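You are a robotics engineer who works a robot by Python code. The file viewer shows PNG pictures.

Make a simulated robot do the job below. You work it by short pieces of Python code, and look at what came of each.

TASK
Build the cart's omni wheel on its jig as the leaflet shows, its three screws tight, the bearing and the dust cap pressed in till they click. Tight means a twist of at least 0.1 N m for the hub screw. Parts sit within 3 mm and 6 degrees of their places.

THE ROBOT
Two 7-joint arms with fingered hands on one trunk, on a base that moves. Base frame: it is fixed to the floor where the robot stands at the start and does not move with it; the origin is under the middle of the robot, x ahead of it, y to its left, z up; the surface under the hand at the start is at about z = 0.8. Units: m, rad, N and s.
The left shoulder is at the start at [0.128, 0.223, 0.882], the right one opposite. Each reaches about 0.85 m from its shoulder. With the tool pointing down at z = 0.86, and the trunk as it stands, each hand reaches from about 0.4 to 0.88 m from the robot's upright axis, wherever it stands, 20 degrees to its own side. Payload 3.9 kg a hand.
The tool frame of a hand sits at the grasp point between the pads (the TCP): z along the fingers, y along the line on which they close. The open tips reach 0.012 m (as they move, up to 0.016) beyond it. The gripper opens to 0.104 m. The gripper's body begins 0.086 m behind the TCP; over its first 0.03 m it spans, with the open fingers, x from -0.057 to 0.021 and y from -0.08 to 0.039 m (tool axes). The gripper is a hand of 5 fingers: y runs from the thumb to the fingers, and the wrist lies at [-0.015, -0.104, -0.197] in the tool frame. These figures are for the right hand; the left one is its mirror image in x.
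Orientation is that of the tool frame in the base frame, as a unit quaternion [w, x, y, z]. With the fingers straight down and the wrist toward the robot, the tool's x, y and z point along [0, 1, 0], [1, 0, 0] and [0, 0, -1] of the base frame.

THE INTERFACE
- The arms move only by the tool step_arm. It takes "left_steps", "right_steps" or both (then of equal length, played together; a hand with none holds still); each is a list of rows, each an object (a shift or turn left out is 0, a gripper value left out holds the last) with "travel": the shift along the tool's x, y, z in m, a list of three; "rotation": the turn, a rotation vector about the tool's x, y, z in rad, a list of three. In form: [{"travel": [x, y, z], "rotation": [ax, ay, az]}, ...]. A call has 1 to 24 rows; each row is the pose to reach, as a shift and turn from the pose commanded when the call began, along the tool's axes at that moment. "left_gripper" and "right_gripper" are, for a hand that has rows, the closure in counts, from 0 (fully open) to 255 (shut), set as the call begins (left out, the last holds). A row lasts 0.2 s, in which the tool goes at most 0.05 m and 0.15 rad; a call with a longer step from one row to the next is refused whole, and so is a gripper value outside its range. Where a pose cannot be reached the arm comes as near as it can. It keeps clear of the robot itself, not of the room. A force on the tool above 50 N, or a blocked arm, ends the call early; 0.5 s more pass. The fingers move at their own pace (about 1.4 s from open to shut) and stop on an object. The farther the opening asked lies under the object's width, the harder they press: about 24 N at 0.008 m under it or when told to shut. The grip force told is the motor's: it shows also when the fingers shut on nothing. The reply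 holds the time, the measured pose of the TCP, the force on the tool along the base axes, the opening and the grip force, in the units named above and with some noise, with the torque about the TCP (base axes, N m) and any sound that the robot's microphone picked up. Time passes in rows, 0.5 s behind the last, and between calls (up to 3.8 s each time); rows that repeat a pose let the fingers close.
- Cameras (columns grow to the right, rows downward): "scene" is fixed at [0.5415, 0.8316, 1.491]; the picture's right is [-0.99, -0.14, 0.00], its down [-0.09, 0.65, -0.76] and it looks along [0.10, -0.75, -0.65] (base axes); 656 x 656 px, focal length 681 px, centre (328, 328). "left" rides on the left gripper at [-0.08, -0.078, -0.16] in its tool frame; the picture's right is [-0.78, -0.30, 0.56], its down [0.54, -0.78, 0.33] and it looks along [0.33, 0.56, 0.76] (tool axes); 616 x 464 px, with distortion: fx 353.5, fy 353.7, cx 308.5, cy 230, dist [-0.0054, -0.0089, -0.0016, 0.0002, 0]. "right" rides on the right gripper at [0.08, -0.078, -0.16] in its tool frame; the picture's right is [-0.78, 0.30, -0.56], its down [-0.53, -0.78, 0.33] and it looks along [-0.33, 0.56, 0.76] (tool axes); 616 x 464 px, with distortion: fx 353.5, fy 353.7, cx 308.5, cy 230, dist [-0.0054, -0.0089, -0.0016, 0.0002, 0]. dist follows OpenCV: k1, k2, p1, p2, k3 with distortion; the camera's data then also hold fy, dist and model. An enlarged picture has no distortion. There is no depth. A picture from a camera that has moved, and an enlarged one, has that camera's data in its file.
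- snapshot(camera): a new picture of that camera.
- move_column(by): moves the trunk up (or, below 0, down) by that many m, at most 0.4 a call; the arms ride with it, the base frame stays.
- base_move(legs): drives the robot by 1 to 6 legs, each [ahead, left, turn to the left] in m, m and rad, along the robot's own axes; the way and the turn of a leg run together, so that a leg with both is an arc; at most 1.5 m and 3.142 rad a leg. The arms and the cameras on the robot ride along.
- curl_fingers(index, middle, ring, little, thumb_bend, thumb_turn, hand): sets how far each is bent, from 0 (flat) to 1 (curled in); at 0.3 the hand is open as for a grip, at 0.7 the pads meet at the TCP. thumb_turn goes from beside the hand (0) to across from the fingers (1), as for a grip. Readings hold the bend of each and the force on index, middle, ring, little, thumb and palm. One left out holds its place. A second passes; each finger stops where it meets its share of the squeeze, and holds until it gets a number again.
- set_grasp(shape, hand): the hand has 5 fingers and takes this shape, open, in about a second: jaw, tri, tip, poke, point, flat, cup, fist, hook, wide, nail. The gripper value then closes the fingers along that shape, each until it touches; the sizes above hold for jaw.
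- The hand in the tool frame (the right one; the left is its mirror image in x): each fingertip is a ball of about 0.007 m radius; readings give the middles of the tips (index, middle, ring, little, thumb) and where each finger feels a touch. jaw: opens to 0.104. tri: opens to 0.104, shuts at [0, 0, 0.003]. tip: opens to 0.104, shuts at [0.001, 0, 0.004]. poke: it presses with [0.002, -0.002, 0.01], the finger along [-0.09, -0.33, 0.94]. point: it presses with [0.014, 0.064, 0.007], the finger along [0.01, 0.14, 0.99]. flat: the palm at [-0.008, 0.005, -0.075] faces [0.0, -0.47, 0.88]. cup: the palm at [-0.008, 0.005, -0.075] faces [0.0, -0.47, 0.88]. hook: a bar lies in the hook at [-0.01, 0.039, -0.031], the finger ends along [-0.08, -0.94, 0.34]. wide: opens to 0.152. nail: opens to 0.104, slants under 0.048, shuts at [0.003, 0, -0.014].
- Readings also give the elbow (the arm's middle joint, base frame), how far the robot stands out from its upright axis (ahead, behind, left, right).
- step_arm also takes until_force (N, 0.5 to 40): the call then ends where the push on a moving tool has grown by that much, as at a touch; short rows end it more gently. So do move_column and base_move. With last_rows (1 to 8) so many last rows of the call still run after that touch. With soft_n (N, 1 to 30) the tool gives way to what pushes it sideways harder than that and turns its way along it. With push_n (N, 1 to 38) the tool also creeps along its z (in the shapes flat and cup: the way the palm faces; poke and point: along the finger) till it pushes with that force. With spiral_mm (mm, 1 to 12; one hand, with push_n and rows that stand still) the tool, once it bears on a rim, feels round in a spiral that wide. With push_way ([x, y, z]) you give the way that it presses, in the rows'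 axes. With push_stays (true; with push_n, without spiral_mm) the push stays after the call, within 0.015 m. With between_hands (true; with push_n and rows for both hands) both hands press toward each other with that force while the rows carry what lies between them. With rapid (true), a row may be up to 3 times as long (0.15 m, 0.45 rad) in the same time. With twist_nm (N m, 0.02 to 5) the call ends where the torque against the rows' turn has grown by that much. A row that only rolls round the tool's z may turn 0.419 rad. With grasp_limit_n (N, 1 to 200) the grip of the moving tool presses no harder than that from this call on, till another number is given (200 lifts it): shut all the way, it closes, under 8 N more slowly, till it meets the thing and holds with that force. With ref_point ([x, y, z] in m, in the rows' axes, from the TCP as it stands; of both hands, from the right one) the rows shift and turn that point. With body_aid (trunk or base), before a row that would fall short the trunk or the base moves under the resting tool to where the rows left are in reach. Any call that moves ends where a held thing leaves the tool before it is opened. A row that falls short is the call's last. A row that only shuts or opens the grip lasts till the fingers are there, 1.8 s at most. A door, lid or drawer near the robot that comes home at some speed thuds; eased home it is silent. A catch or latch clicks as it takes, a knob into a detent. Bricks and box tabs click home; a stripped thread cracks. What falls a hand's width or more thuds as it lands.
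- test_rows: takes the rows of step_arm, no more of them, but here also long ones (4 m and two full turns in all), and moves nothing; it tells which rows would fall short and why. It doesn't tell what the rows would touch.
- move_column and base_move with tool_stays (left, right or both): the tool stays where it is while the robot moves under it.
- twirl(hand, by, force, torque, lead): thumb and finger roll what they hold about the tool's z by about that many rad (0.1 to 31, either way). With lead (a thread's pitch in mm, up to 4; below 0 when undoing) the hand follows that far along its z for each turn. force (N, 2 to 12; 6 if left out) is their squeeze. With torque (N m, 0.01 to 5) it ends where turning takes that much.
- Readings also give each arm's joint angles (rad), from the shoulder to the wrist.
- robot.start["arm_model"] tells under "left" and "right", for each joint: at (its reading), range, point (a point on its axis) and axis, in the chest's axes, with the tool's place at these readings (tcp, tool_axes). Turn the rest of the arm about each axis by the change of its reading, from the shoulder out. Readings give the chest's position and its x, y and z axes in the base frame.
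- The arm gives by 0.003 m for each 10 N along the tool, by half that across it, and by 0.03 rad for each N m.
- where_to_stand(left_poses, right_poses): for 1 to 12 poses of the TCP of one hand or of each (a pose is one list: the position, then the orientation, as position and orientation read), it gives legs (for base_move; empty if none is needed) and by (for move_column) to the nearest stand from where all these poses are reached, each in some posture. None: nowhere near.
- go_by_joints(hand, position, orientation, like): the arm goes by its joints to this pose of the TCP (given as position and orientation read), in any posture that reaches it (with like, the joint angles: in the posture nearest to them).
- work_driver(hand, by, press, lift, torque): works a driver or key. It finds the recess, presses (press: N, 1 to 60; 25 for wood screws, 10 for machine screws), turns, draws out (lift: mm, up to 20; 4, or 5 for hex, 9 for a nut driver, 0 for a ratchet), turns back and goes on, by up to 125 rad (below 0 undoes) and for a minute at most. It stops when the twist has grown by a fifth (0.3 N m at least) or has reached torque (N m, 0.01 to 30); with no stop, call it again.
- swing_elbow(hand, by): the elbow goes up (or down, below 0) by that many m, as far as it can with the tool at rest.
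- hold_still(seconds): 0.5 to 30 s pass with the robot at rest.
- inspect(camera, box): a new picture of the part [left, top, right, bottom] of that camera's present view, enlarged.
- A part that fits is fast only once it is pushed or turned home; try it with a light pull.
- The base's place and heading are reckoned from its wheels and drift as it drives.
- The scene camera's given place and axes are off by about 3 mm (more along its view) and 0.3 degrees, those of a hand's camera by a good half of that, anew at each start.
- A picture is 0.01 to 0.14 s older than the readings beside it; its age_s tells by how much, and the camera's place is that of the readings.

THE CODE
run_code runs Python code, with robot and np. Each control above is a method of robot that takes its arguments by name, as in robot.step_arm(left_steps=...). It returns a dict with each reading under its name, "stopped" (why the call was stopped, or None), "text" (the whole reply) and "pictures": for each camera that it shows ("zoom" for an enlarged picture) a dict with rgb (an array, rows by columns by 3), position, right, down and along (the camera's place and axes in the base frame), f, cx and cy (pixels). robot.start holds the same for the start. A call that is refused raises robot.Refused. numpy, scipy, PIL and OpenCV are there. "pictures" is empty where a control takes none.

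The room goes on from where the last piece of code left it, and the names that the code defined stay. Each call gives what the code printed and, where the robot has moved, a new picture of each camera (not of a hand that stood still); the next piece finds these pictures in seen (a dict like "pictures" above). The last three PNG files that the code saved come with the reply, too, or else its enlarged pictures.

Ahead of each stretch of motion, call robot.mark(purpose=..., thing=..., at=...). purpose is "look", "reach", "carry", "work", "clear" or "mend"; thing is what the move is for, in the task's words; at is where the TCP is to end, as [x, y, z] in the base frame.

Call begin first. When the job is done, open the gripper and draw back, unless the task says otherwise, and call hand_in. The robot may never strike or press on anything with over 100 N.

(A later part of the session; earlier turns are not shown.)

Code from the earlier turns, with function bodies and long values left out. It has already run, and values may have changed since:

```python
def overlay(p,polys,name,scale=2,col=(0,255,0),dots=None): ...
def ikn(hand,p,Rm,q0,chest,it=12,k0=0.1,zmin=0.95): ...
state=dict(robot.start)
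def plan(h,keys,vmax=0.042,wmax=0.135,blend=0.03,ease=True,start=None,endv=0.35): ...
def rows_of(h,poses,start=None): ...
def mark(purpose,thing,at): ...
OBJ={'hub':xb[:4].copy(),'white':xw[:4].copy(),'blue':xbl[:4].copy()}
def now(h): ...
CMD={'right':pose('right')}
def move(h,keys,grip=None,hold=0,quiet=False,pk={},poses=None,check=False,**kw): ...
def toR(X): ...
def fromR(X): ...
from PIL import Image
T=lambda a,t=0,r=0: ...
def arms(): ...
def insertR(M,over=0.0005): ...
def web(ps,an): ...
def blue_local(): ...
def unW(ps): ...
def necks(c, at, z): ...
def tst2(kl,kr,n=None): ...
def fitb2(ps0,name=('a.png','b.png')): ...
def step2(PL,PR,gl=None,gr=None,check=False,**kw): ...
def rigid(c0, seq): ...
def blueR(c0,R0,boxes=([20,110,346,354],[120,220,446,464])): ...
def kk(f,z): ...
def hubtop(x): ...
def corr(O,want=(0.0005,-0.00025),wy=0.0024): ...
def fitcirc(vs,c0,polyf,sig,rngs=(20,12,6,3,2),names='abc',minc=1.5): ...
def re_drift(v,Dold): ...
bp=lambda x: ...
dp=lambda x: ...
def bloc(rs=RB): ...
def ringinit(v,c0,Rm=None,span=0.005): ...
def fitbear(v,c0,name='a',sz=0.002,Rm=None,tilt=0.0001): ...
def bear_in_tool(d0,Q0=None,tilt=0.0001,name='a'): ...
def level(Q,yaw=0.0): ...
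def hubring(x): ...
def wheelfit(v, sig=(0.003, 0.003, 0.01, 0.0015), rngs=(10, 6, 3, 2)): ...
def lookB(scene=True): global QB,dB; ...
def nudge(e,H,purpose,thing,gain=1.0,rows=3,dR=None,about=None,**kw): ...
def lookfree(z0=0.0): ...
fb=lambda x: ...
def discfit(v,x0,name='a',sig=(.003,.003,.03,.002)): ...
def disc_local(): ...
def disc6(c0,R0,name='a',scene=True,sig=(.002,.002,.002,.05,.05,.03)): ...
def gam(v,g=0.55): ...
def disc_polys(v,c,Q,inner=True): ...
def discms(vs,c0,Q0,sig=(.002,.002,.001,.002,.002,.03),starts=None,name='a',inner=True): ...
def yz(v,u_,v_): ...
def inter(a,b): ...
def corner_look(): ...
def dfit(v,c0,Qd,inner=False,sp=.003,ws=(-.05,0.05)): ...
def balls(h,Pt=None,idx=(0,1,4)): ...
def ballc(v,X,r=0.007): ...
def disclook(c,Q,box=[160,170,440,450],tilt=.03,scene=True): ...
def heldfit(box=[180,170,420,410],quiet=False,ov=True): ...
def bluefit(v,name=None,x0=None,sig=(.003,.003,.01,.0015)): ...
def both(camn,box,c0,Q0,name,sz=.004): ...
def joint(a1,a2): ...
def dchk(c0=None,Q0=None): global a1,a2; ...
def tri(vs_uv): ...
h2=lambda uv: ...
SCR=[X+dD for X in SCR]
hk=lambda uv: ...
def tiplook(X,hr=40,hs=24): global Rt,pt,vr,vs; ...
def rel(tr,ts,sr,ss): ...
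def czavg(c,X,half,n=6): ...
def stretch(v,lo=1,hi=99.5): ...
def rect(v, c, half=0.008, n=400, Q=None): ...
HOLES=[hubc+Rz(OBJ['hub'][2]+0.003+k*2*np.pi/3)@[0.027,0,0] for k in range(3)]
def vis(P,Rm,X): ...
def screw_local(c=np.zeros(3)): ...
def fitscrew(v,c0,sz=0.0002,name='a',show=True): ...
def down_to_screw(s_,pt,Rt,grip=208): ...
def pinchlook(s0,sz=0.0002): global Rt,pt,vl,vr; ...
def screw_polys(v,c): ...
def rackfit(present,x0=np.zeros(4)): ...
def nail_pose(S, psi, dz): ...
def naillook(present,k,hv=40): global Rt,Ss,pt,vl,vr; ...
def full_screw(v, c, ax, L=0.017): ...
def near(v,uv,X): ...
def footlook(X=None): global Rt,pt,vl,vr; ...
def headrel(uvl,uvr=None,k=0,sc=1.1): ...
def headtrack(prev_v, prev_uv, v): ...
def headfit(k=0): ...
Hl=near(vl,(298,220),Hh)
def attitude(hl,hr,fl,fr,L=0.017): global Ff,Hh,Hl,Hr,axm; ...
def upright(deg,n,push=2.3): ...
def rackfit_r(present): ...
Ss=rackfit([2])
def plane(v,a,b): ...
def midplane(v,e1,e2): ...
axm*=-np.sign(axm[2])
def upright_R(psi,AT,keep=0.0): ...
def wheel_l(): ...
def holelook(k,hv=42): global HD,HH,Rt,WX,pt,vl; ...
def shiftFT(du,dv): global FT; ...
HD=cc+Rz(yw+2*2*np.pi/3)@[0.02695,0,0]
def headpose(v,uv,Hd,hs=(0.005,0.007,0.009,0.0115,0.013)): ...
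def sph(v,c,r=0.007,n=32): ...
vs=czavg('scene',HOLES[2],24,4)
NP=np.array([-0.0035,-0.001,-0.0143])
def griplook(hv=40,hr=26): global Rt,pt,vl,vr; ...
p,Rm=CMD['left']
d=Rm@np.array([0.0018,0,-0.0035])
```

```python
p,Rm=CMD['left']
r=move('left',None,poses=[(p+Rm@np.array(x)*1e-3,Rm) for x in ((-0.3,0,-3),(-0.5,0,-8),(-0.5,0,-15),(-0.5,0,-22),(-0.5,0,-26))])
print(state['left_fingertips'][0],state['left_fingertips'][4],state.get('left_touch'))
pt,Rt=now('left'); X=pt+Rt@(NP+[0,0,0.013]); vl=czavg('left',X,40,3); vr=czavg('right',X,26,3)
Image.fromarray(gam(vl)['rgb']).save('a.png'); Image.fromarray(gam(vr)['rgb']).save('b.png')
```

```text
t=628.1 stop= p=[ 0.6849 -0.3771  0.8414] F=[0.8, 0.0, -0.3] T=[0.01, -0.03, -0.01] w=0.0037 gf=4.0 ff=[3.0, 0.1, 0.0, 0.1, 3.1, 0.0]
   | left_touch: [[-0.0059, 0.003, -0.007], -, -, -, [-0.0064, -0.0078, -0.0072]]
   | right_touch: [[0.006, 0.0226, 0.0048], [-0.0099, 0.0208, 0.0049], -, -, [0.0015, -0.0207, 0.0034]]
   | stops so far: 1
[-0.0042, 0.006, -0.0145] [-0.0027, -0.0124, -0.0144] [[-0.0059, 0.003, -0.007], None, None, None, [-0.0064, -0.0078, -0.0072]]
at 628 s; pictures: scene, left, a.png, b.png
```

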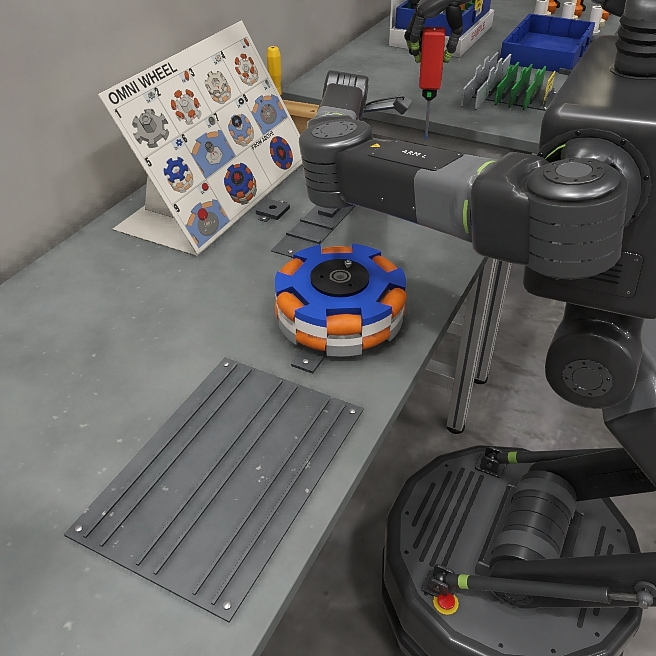

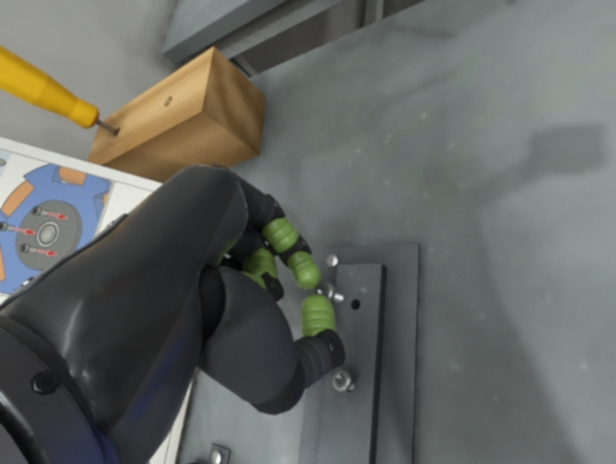

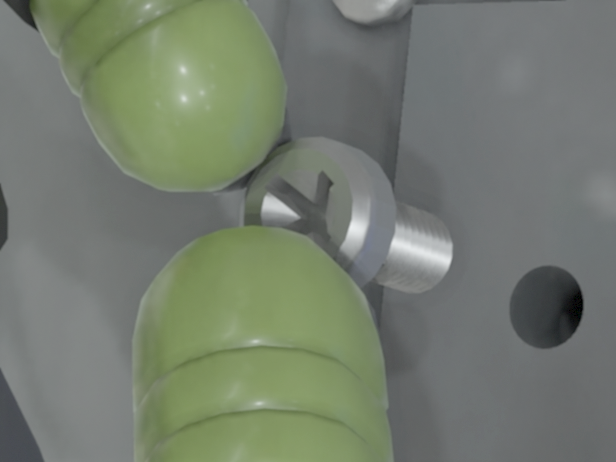

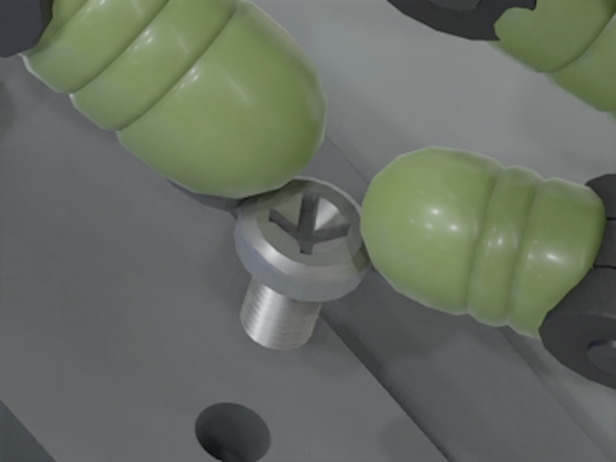

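```python
attitude((300,208),(308,219),(420,251),(278,317))
print(Rt.T@(Hl-pt))
```

```text
head [-0.0068 -0.0023 -0.0084] [0.15, 0.15] foot [-0.0064 -0.0016  0.0089] [0.34, 0.34] len 0.01729782391514588 axis tool [0.0238 0.0369 0.999 ] 2.363871614235424
[-0.0069 -0.0023 -0.0084]
at 628 s; pictures: a.png, b.png
```

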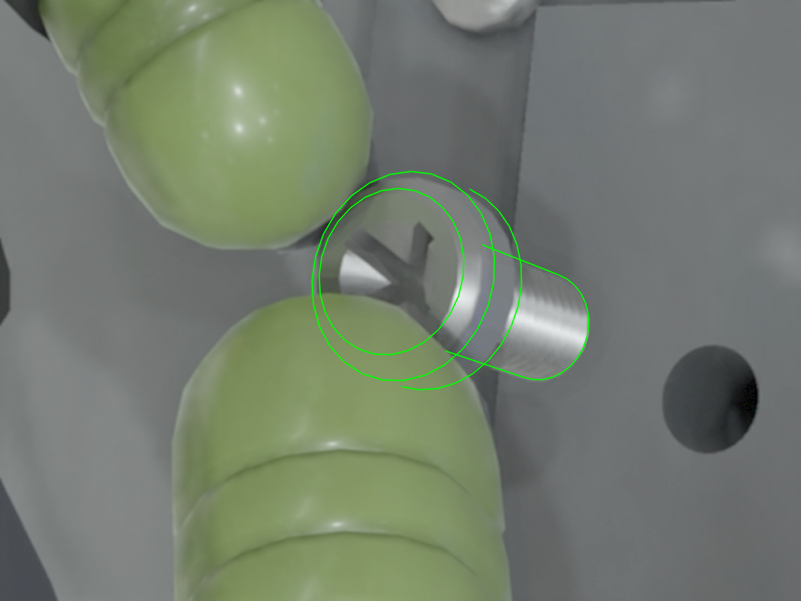

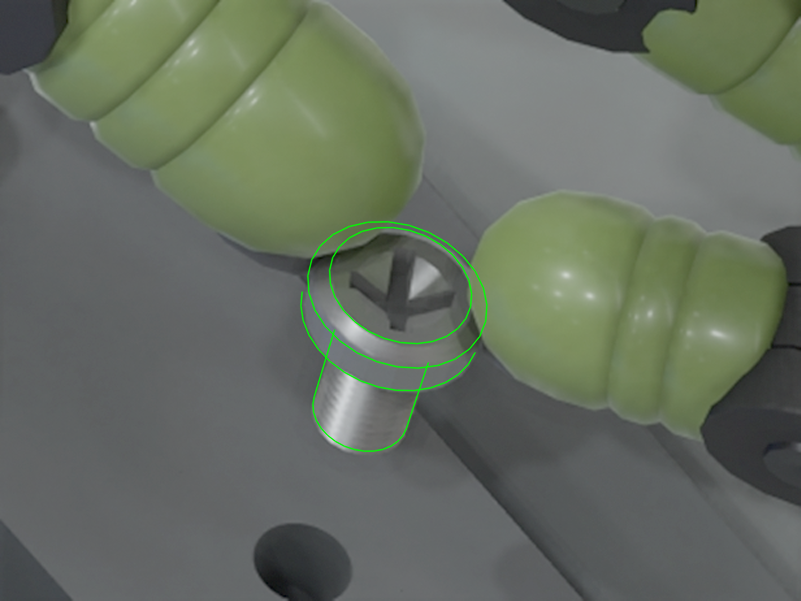

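```python
AT=Rt.T@axm; FT=Rt.T@(Hl-pt)+AT*0.0185; print(FT,AT)
Rg=T(-60); K=0
Pg=HOLES[K]+[0,0,0.007]-Rg@FT; print(toR(Pg),HOLES[K])
p,Rm=CMD['left']; pR=toR(p)
keys=[(fromR([pR[0]-0.015,pR[1]+0.05,0.895]),Rg),(fromR([0.40,0.05,0.935]),Rg),(Pg+[0,0,0.018],Rg),(Pg,Rg)]
ps=plan('left',keys,start=CMD['left'],vmax=0.036,blend=0.025); print(len(ps))
print([k for k in state if 'chest' in k])
chest=(np.array(state['chest_position']),np.array(state['chest_axes']).T) if 'chest_axes' in state else None
print(chest)
```

```text
[-0.0065 -0.0016  0.0101] [0.0238 0.0369 0.999 ]
[0.3763 0.1412 0.9034] [0.6716 0.0361 0.8863]
15
['chest position', 'chest axes']
None
at 628 s; pictures: none, as the robot has not moved
```

```python
def chestnow(): return (np.array(state['chest position']),np.array(state['chest axes']).T)
def elbows(h,ps):
    q=np.array(state[h+'_joint angles']); out=[]
    for P_,R_ in ps:
        q,e,pts=ikn(h,P_,R_,q,chestnow()); out.append(np.r_[toR(pts[3]),e].round(3))
    return np.array(out),q
print(elbows('left',[CMD['left']]+ps), toR(state['left_elbow']))
```

```text
(array([[0.348, 0.123, 1.068, 0.   ],
       [0.354, 0.141, 1.076, 0.   ],
       [0.362, 0.169, 1.09 , 0.   ],
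       [0.366, 0.2  , 1.101, 0.   ],
       [0.366, 0.233, 1.106, 0.   ],
       [0.364, 0.267, 1.111, 0.   ],
       [0.358, 0.299, 1.114, 0.   ],
       [0.348, 0.33 , 1.118, 0.   ],
       [0.335, 0.361, 1.121, 0.   ],
       [0.319, 0.391, 1.123, 0.   ],
       [0.299, 0.42 , 1.126, 0.   ],
       [0.275, 0.448, 1.126, 0.   ],
       [0.247, 0.474, 1.123, 0.   ],
       [0.217, 0.496, 1.12 , 0.   ],
       [0.198, 0.507, 1.117, 0.   ],
       [0.197, 0.508, 1.112, 0.   ]]), array([ 1.5783,  1.1302, -1.5697,  2.2829,  1.4211, -0.8961,  0.1389])) [0.348  0.1309 1.0663]
at 628 s; pictures: none, as the robot has not moved
```

```python
mark('carry','second screw to its hole',Pg-[0,0,0.016])
r=move('left',None,poses=ps,check=True)
arms(); print(state['left_fingertips'][0],state['left_fingertips'][4],state.get('left_touch'))
d=holelook(K)
```

```text
t=632.1 stop= p=[0.6797 0.0368 0.9039] F=[-0.6, 0.5, -0.2] T=[0.0, 0.0, 0.01] w=0.0037 gf=3.5 ff=[2.9, 0.1, 0.0, 0.0, 2.9, 0.0]
   | left_touch: [[-0.0055, 0.0033, -0.0074], -, -, -, [-0.0062, -0.0083, -0.0075]]
   | right_touch: [[0.0052, 0.0217, 0.0041], [-0.0112, 0.0214, 0.0038], -, -, [-0.0006, -0.0201, 0.0035]]
   | stops so far: 1
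left q [1.581, 1.127, -1.56, 2.283, 1.428, -0.904, 0.14] elbow B [0.334 0.326 1.108] tcp B [ 0.514 -0.042  0.904]
right q [2.119, 1.592, -1.681, 1.925, 1.688, -1.251, 0.009] elbow B [ 0.19  -0.735  1.124] tcp B [ 0.558 -0.604  1.029]
[-0.0042, 0.006, -0.0145] [-0.0027, -0.0124, -0.0144] [[-0.0055, 0.0033, -0.0074], None, None, None, [-0.0062, -0.0083, -0.0075]]
wheel [0.6424 0.0281 0.2094 0.8812] disc-wheel [ 0.6174 -0.048   5.6968] dyaw 0.6125245471717065
foot - disc hole (mm) [3.0486 1.9566 8.6342] hub hole - disc hole [-0.556  -0.2335] axis [ 0.0309 -0.0359 -0.9989]
at 632 s; pictures: scene, left, tmp.png, c.png, a.png
```

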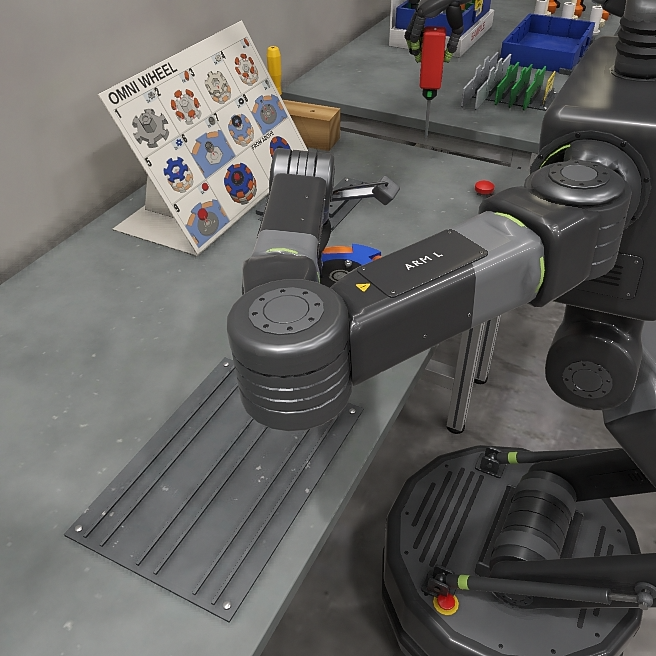

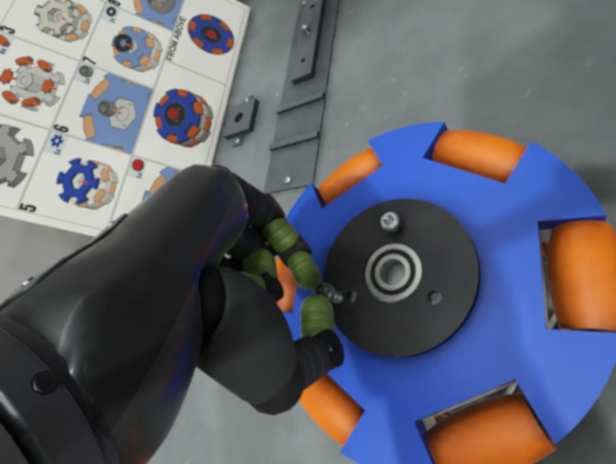

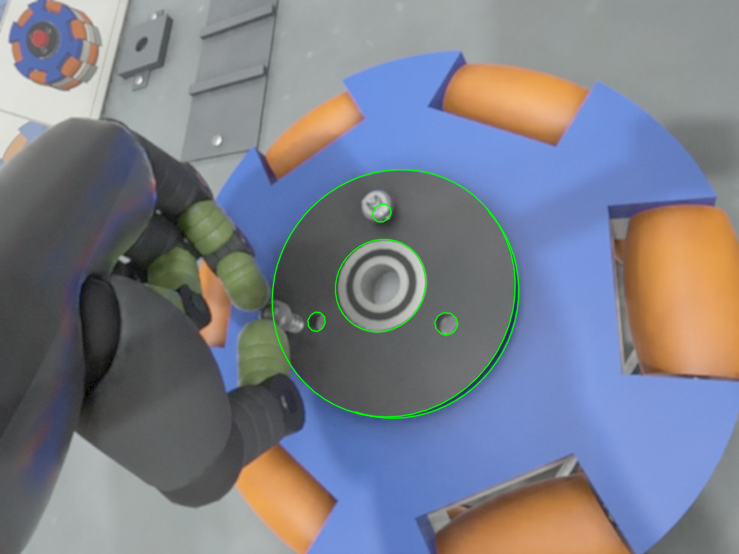

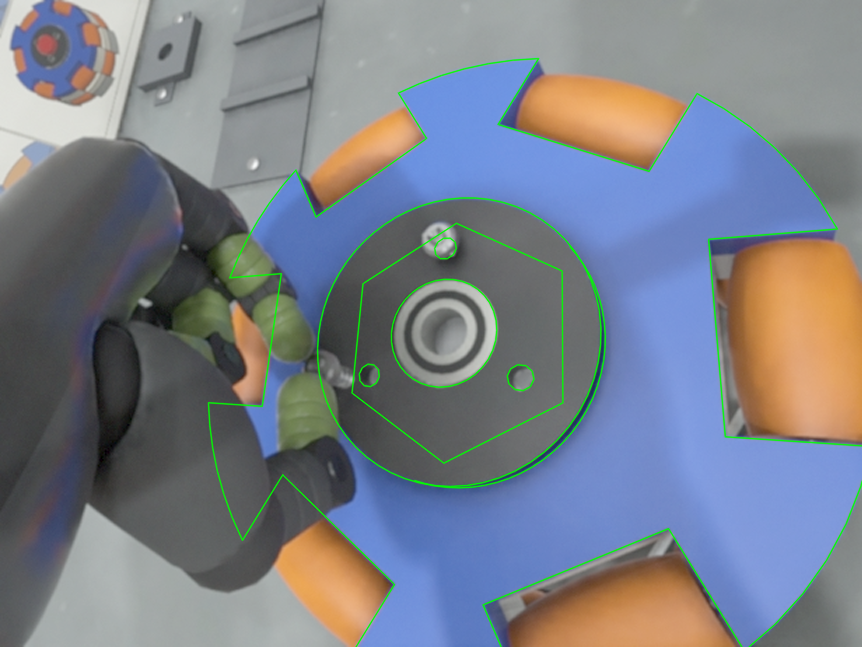

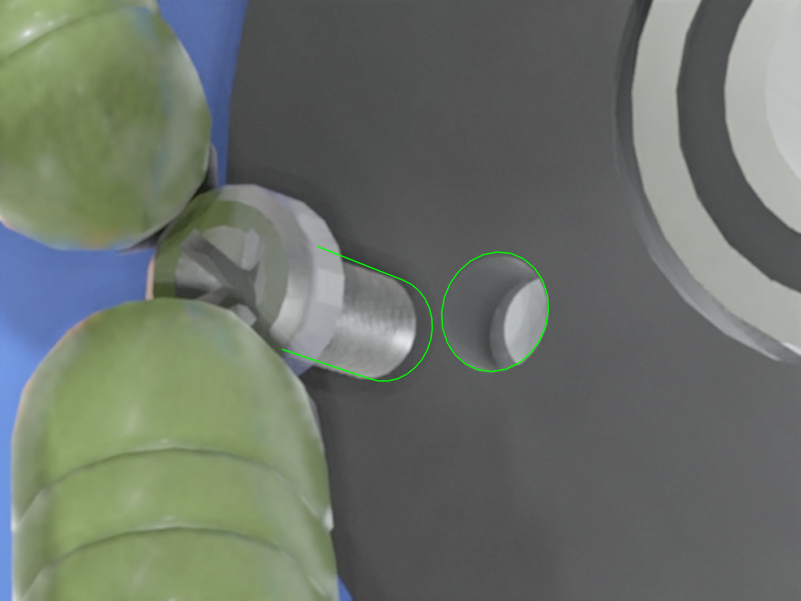

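```python
shiftFT(-3,-1)
p,Rm=CMD['left']; d=-(pt+Rt@FT-HD-(HH-HD)*[0.5,0.5,0])+[0,0,0.0025]; print(d)
r=move('left',None,poses=[(p+d*[a,a,b],Rm) for a,b in ((0.45,0.2),(0.85,0.55),(1,0.85),(1,1))],until_force=2)
d=holelook(K)
```

```text
[-0.0035 -0.002  -0.0063]
t=633.2 stop= p=[0.6751 0.0353 0.8974] F=[-0.3, 0.2, 0.0] T=[0.01, -0.04, -0.01] w=0.0037 gf=4.0 ff=[2.9, 0.0, 0.0, 0.0, 2.9, 0.0]
   | left_touch: [[-0.0046, 0.0036, -0.0066], -, -, -, [-0.0061, -0.0083, -0.0079]]
   | right_touch: [[0.0048, 0.0215, 0.0041], [-0.0118, 0.0207, 0.0045], -, -, [0.0008, -0.0204, 0.0026]]
   | stops so far: 1
wheel [0.6441 0.0268 0.2084 0.8805] disc-wheel [ 0.5991 -0.0792  5.7182] dyaw 0.7146641280907882
foot - disc hole (mm) [-1.1723 -0.6717  1.9453] hub hole - disc hole [-0.5275 -0.2492] axis [ 0.0331 -0.0346 -0.9989]
at 633 s; pictures: scene, left, tmp.png, c.png, a.png
```

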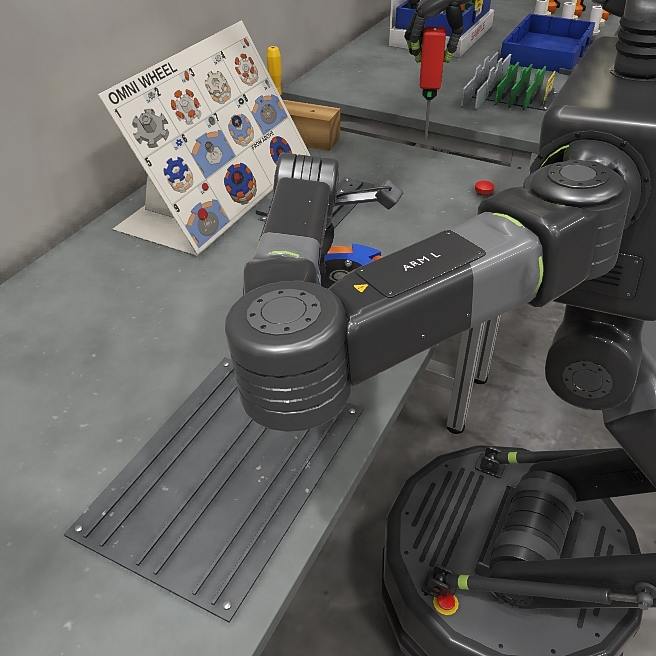

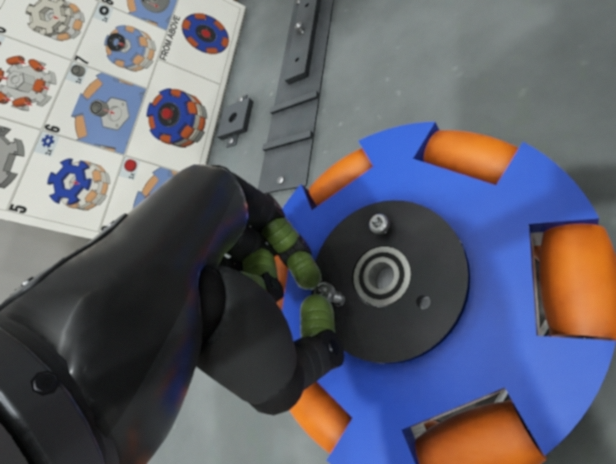

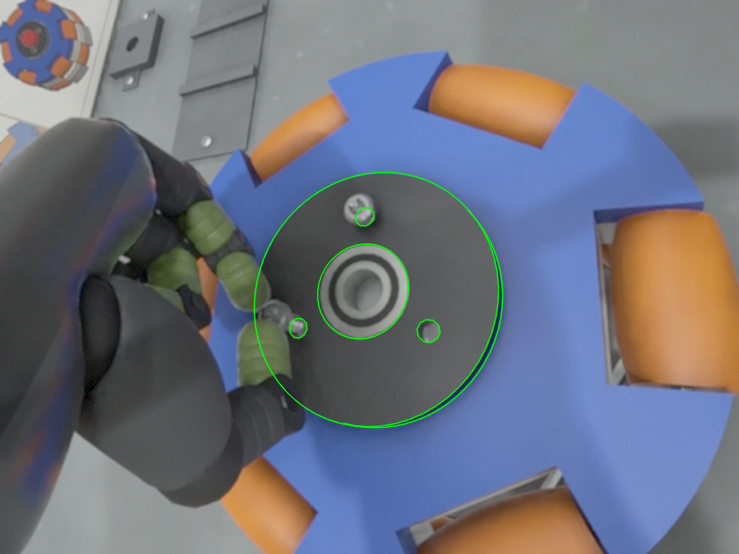

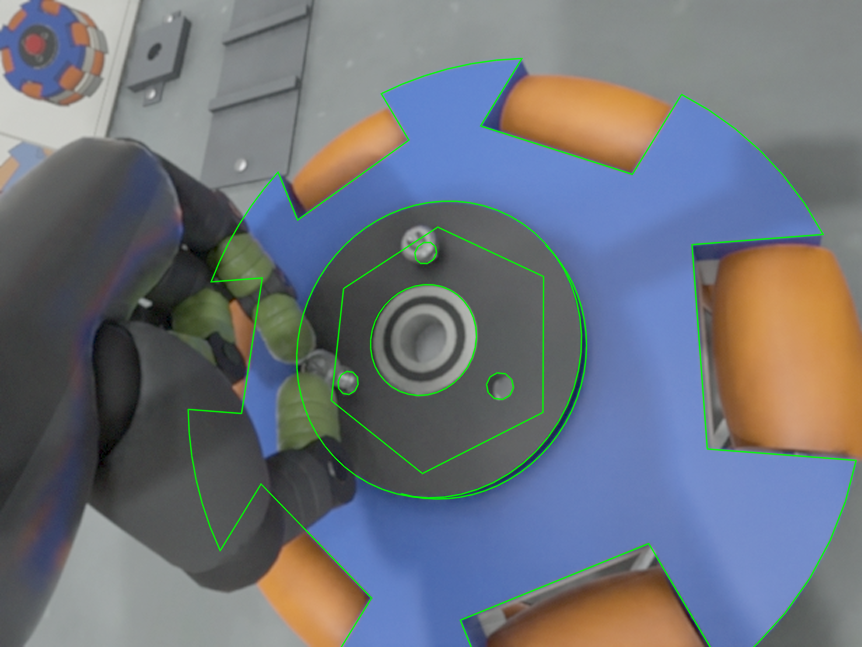

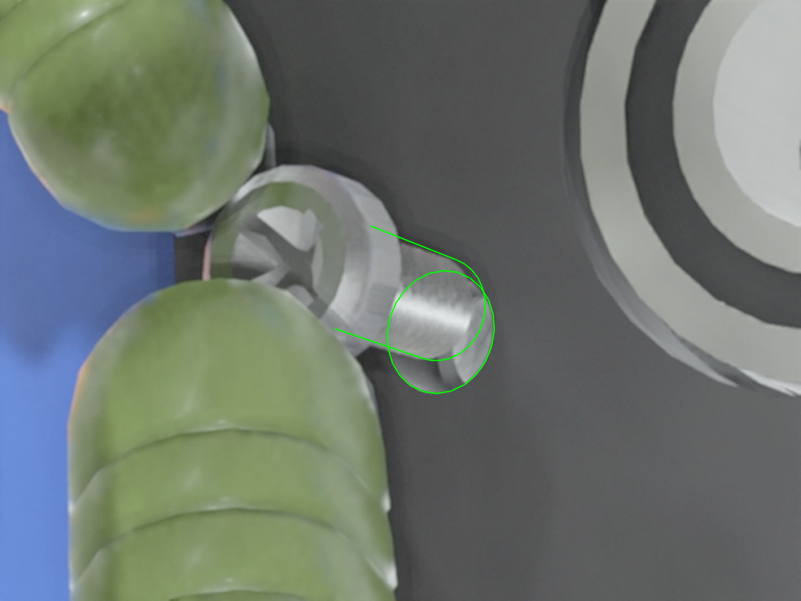

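```python
p,Rm=CMD['left']; d=np.array([0.0008,0.0005,-0.0045])
r=move('left',None,poses=[(p+d*[a,a,b],Rm) for a,b in ((1,0.1),(1,0.35),(1,0.7),(1,1))],until_force=1.5)
d=holelook(K)
```

```text
t=634.4 stop= p=[0.6765 0.0337 0.8925] F=[-0.3, -1.4, 1.1] T=[-0.03, -0.01, 0.03] w=0.0037 gf=4.0 ff=[2.9, 0.0, 0.0, 0.1, 2.8, 0.0]
   | left_touch: [[-0.0059, 0.0028, -0.0077], -, -, -, [-0.006, -0.0082, -0.0077]]
   | right_touch: [[0.0054, 0.0221, 0.0034], [-0.0106, 0.0214, 0.0038], -, -, [0.0003, -0.0199, 0.0033]]
   | stops so far: 1
wheel [0.6429 0.029  0.2088 0.8805] disc-wheel [ 0.6603 -0.094   5.7106] dyaw 0.40992844964322583
foot - disc hole (mm) [-0.5349 -0.5017 -2.9709] hub hole - disc hole [-0.6197 -0.0945] axis [ 0.031  -0.0334 -0.999 ]
at 634 s; pictures: scene, left, tmp.png, c.png, a.png
```

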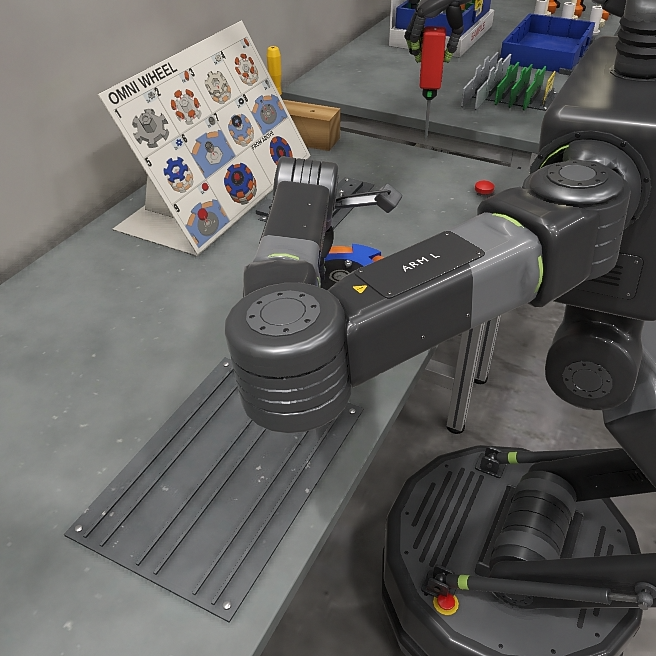

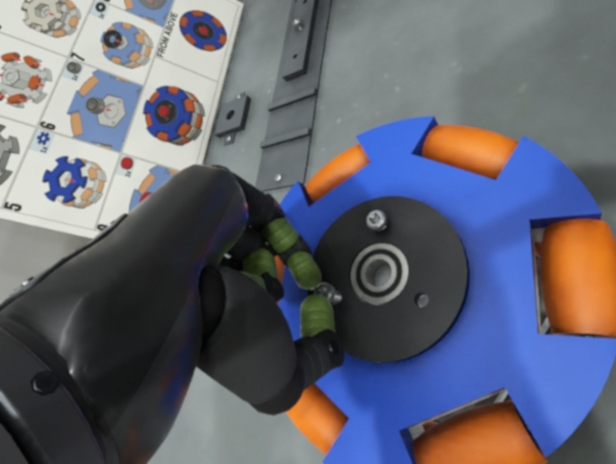

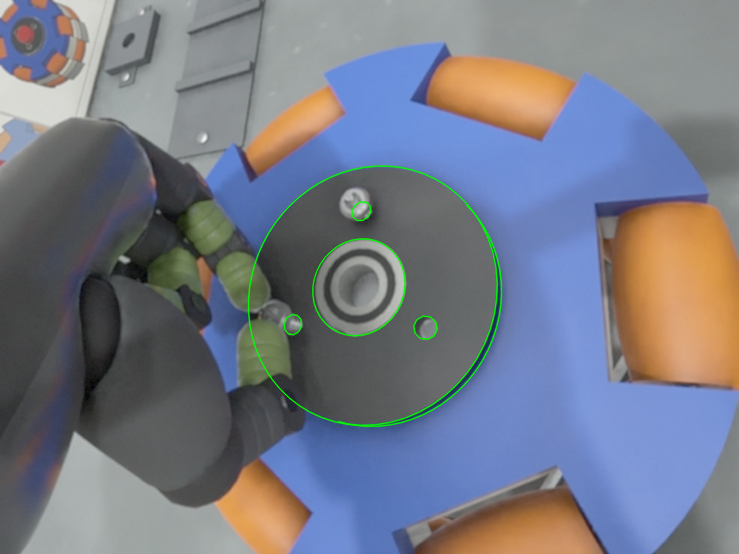

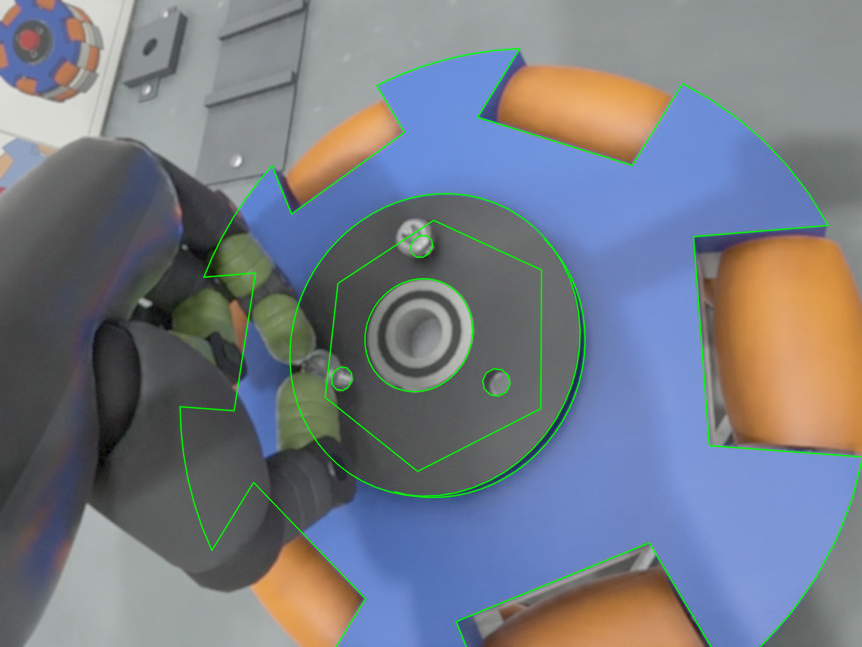

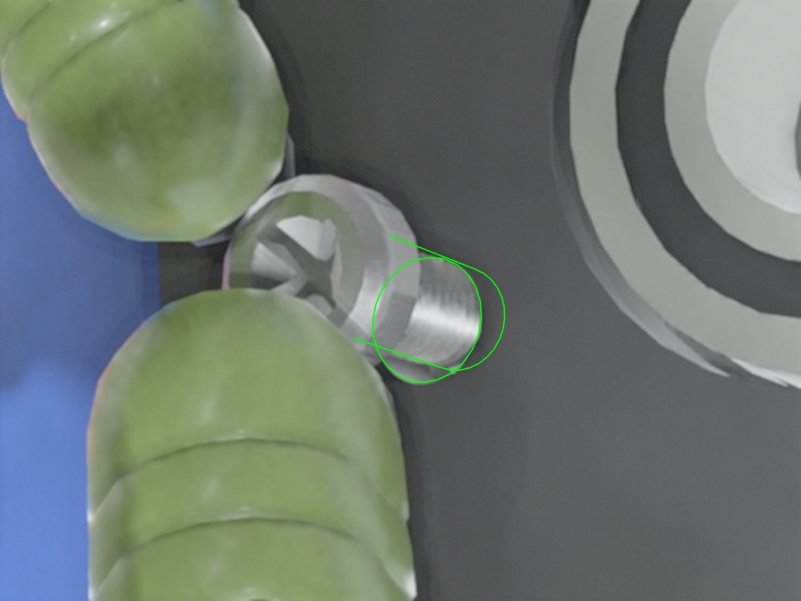

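```python
p,Rm=CMD['left']; d=np.array([0.0,0.0003,-0.006])
r=move('left',None,poses=[(p+d*[a,a,b],Rm) for a,b in ((1,0.25),(1,0.5),(1,0.8),(1,1))],until_force=2)
d=holelook(K); print(state['left_fingertips'][0],state['left_fingertips'][4],state.get('left_touch'))
```

```text
t=635.6 stop= p=[0.6768 0.0338 0.8864] F=[-1.3, -0.6, 1.0] T=[0.02, -0.01, 0.05] w=0.0042 gf=4.1 ff=[3.8, 0.0, 0.0, 0.0, 3.2, 0.1]
   | left_touch: [[-0.0063, 0.0028, -0.0072], -, -, -, [-0.0058, -0.0082, -0.0086]]
   | right_touch: [[0.0049, 0.0223, 0.0039], [-0.0115, 0.021, 0.0039], -, -, [0.0, -0.0199, 0.0028]]
   | stops so far: 1
wheel [0.6434 0.0282 0.2087 0.881 ] disc-wheel [ 0.6319 -0.0552  5.6979] dyaw 0.4985526557280333
foot - disc hole (mm) [-0.3456 -0.6753 -9.387 ] hub hole - disc hole [-0.5823 -0.174 ] axis [ 0.0309 -0.0349 -0.9989]
[-0.0039, 0.0079, -0.0129] [-0.0008, -0.0116, -0.0153] [[-0.0063, 0.0028, -0.0072], None, None, None, [-0.0058, -0.0082, -0.0086]]
at 636 s; pictures: scene, left, tmp.png, c.png, a.png
```

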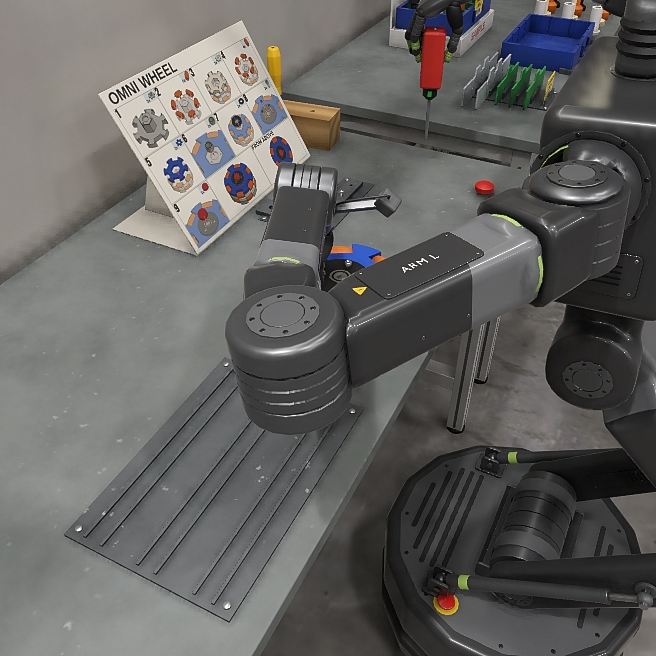

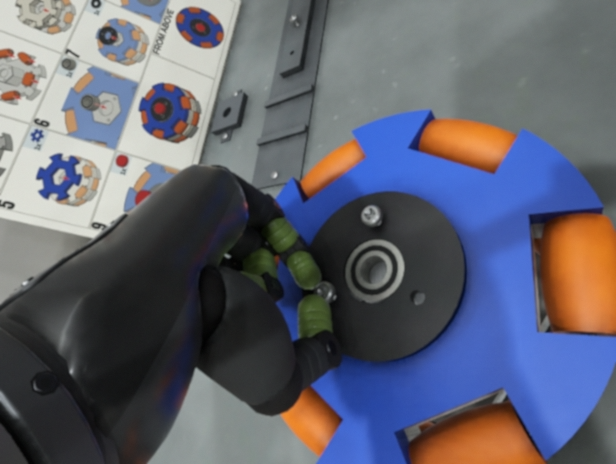

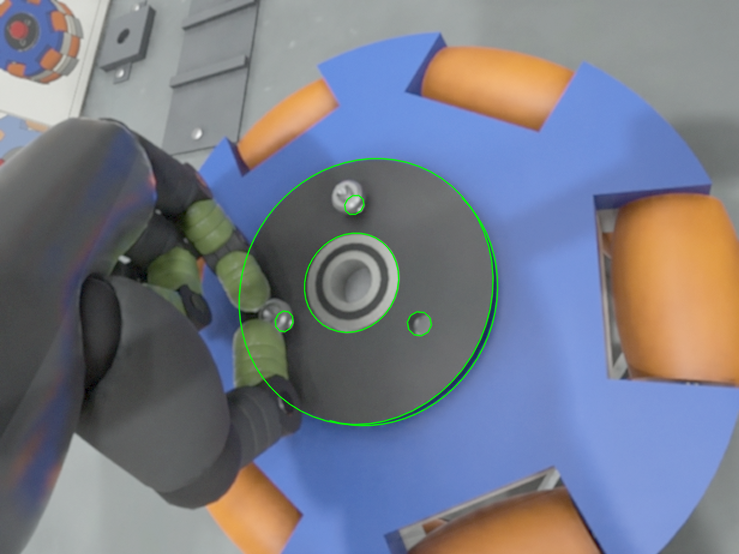

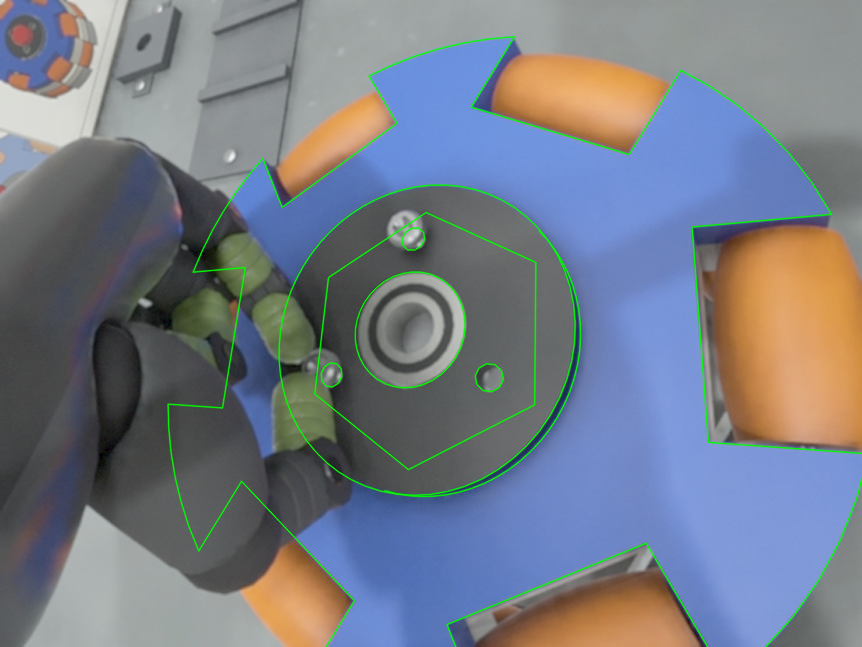

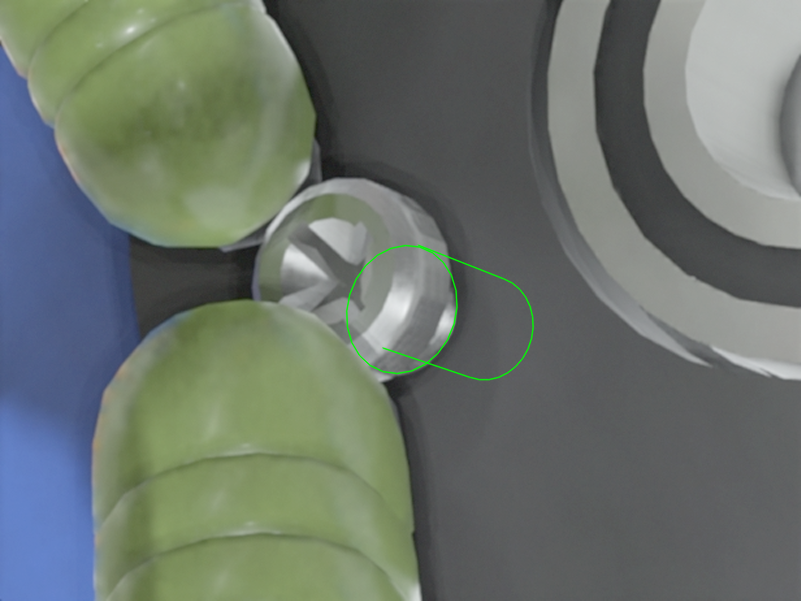

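```python
PSI=-78
p,Rm=CMD['left']
P2,R2=nail_pose(np.array(SCR[1]),PSI,0.020)
keys=[(p+[0,0,0.035],Rm),(fromR([0.41,0.04,0.935]),T(-66)),(P2+[0,0,0.05],R2),(P2,R2)]
ps=[(p+[0,0,0.0005],Rm)]+plan('left',keys,start=CMD['left'],blend=0.02); print(len(ps)); print(elbows('left',ps)[0][-3:])
t=robot.test_rows(left_steps=rows_of('left',ps,CMD['left']))['text']; print(t[:100])
if t.startswith('every row'):
    mark('clear','second screw',p+[0,0,0.03])
    r=move('left',None,poses=ps[:3],grip=212,quiet=True)
    mark('reach','third screw in the rack',nail_pose(np.array(SCR[1]),PSI,0.006)[0])
    r=move('left',None,poses=ps[3:])
    arms(); naillook([1],1); dd=headfit(1)
```

```text
14
[[0.359 0.168 1.077 0.   ]
 [0.355 0.161 1.063 0.   ]
 [0.354 0.16  1.056 0.   ]]
every row is in reach
left fingertips at the last pose, as now bent (base frame): [[0.691, -0.344, 0
t=640.7 stop= p=[ 0.6942 -0.3363  0.8253] F=[-0.7, -0.3, -0.2] T=[-0.04, -0.04, -0.02] w=0.018 gf=0.1 ff=[0.0, 0.0, 0.0, 0.0, 0.0, 0.0]
   | right_touch: [[0.0053, 0.0213, 0.0041], [-0.0097, 0.0212, 0.0041], -, -, [0.0005, -0.0197, 0.0029]]
   | stops so far: 1
left q [1.429, -0.115, -1.548, 1.0, 1.546, -0.862, -0.318] elbow B [ 0.491 -0.02   1.051] tcp B [ 0.647 -0.39   0.825]
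right q [2.115, 1.59, -1.684, 1.932, 1.682, -1.248, 0.016] elbow B [ 0.189 -0.739  1.126] tcp B [ 0.559 -0.604  1.027]
rack (283, array([-0.0016,  0.0002,  0.0008,  0.0056]))
hole axis at head-top height, from the balls (tool, mm) [ 0.1607 -0.4666 19.417 ] tips [-0.0026, 0.0151, -0.0124] [-0.0018, -0.0173, -0.0149]
score 23 head from balls [ 0.206  -0.4441 19.4148] lean [ 0.0453  0.0225 -0.0023]
at 641 s; pictures: scene, left, c.png, b.png, a.png
```

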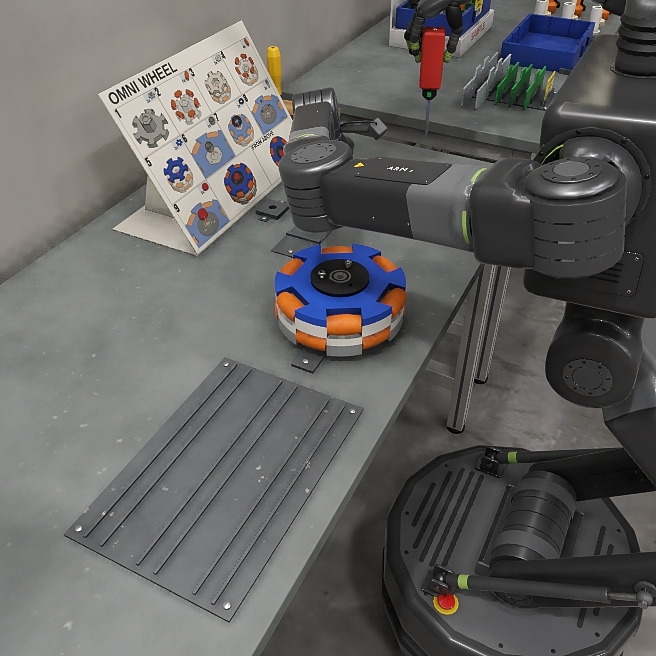

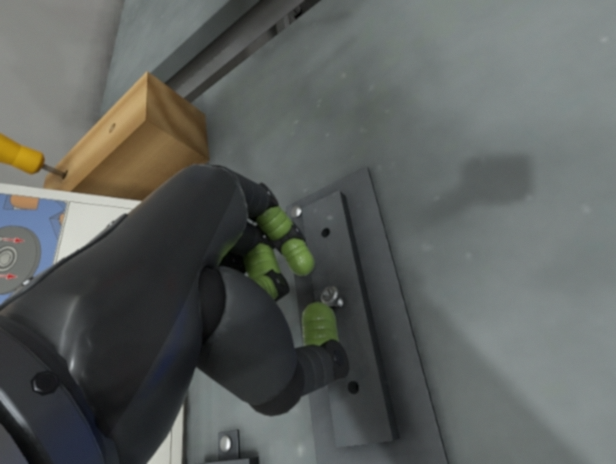

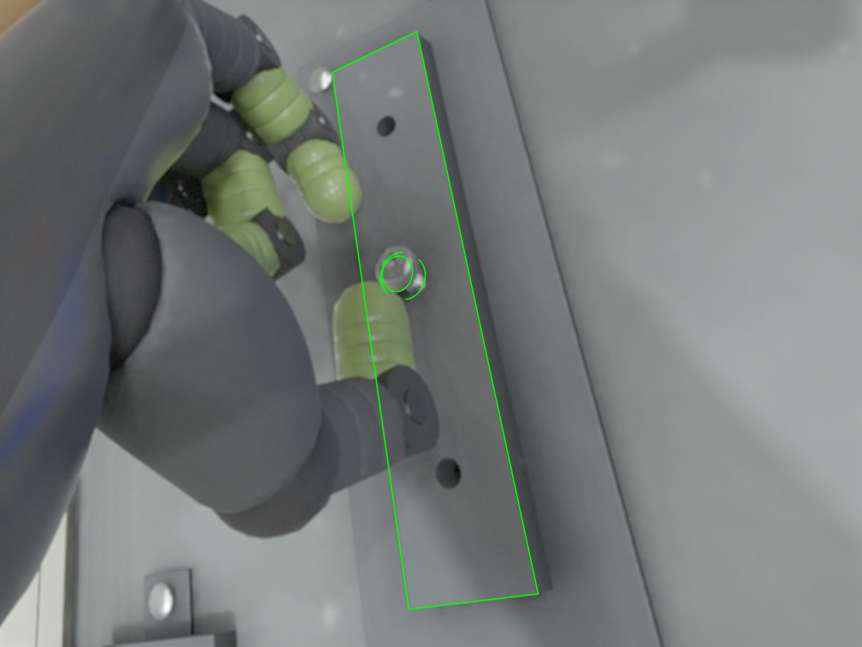

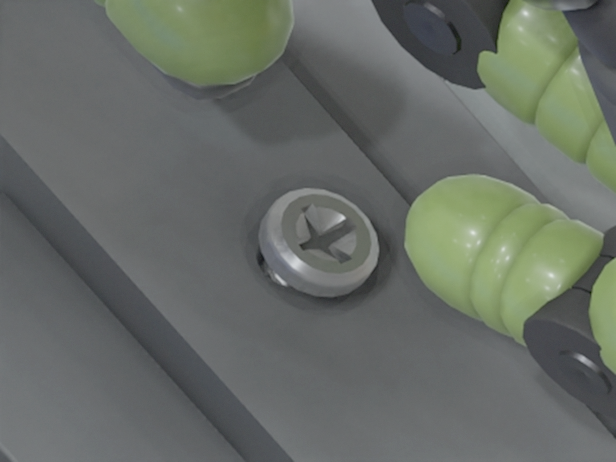

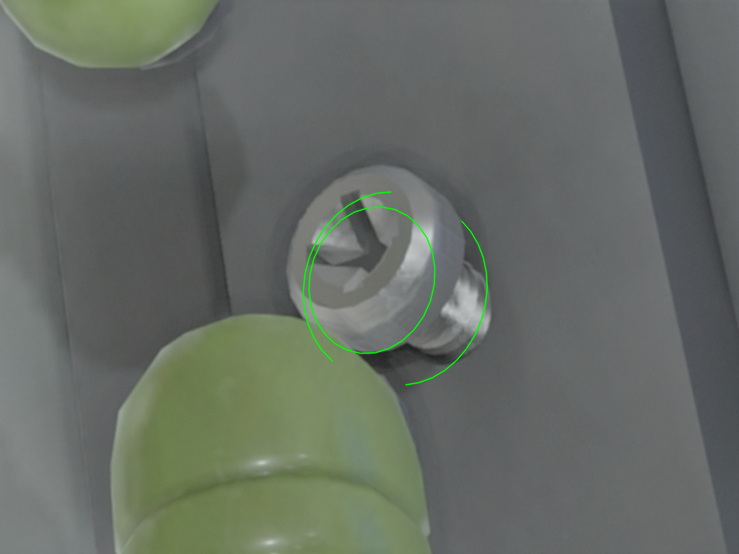

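```python
dd=headrel((352,245),(326,232),k=1,sc=1.2)
H=pt+Rt@(NP+dd); a=(Ss[1]-[0,0,0.0135])-H; a/=np.linalg.norm(a); print('axis tool',Rt.T@a,np.degrees(np.arccos(-a[2])))
overlay(gam(vl),full_screw(vl,H,a,0.009),'a.png',1.2)
Hr=near(vr,(326,232),H); overlay(gam(vr),full_screw(vr,Hr,a,0.009),'b.png',1.2)
vs=czavg('scene',OBJ['hub']*[1,1,0]+[0,0,0.886],30,4); Image.fromarray(gam(vs)['rgb']).save('c.png')
```

```text
head from balls [ 0.4937  1.9662 19.2247] lean [ 0.3331  2.4328 -0.1923]
  two-camera [ 0.5606  1.2227 16.7885] [1.09, 1.09]
axis tool [-0.0265 -0.1775  0.9838] 10.158841828954221
Traceback (most recent call last):
  File "code330", line 5, in <module>
    vs=czavg('scene',OBJ['hub']*[1,1,0]+[0,0,0.886],30,4); Image.fromarray(gam(vs)['rgb']).save('c.png')
                     ~~~~~~~~~~^~~~~~~~
ValueError: operands could not be broadcast together with shapes (4,) (3,)
at 641 s; pictures: a.png, b.png
```

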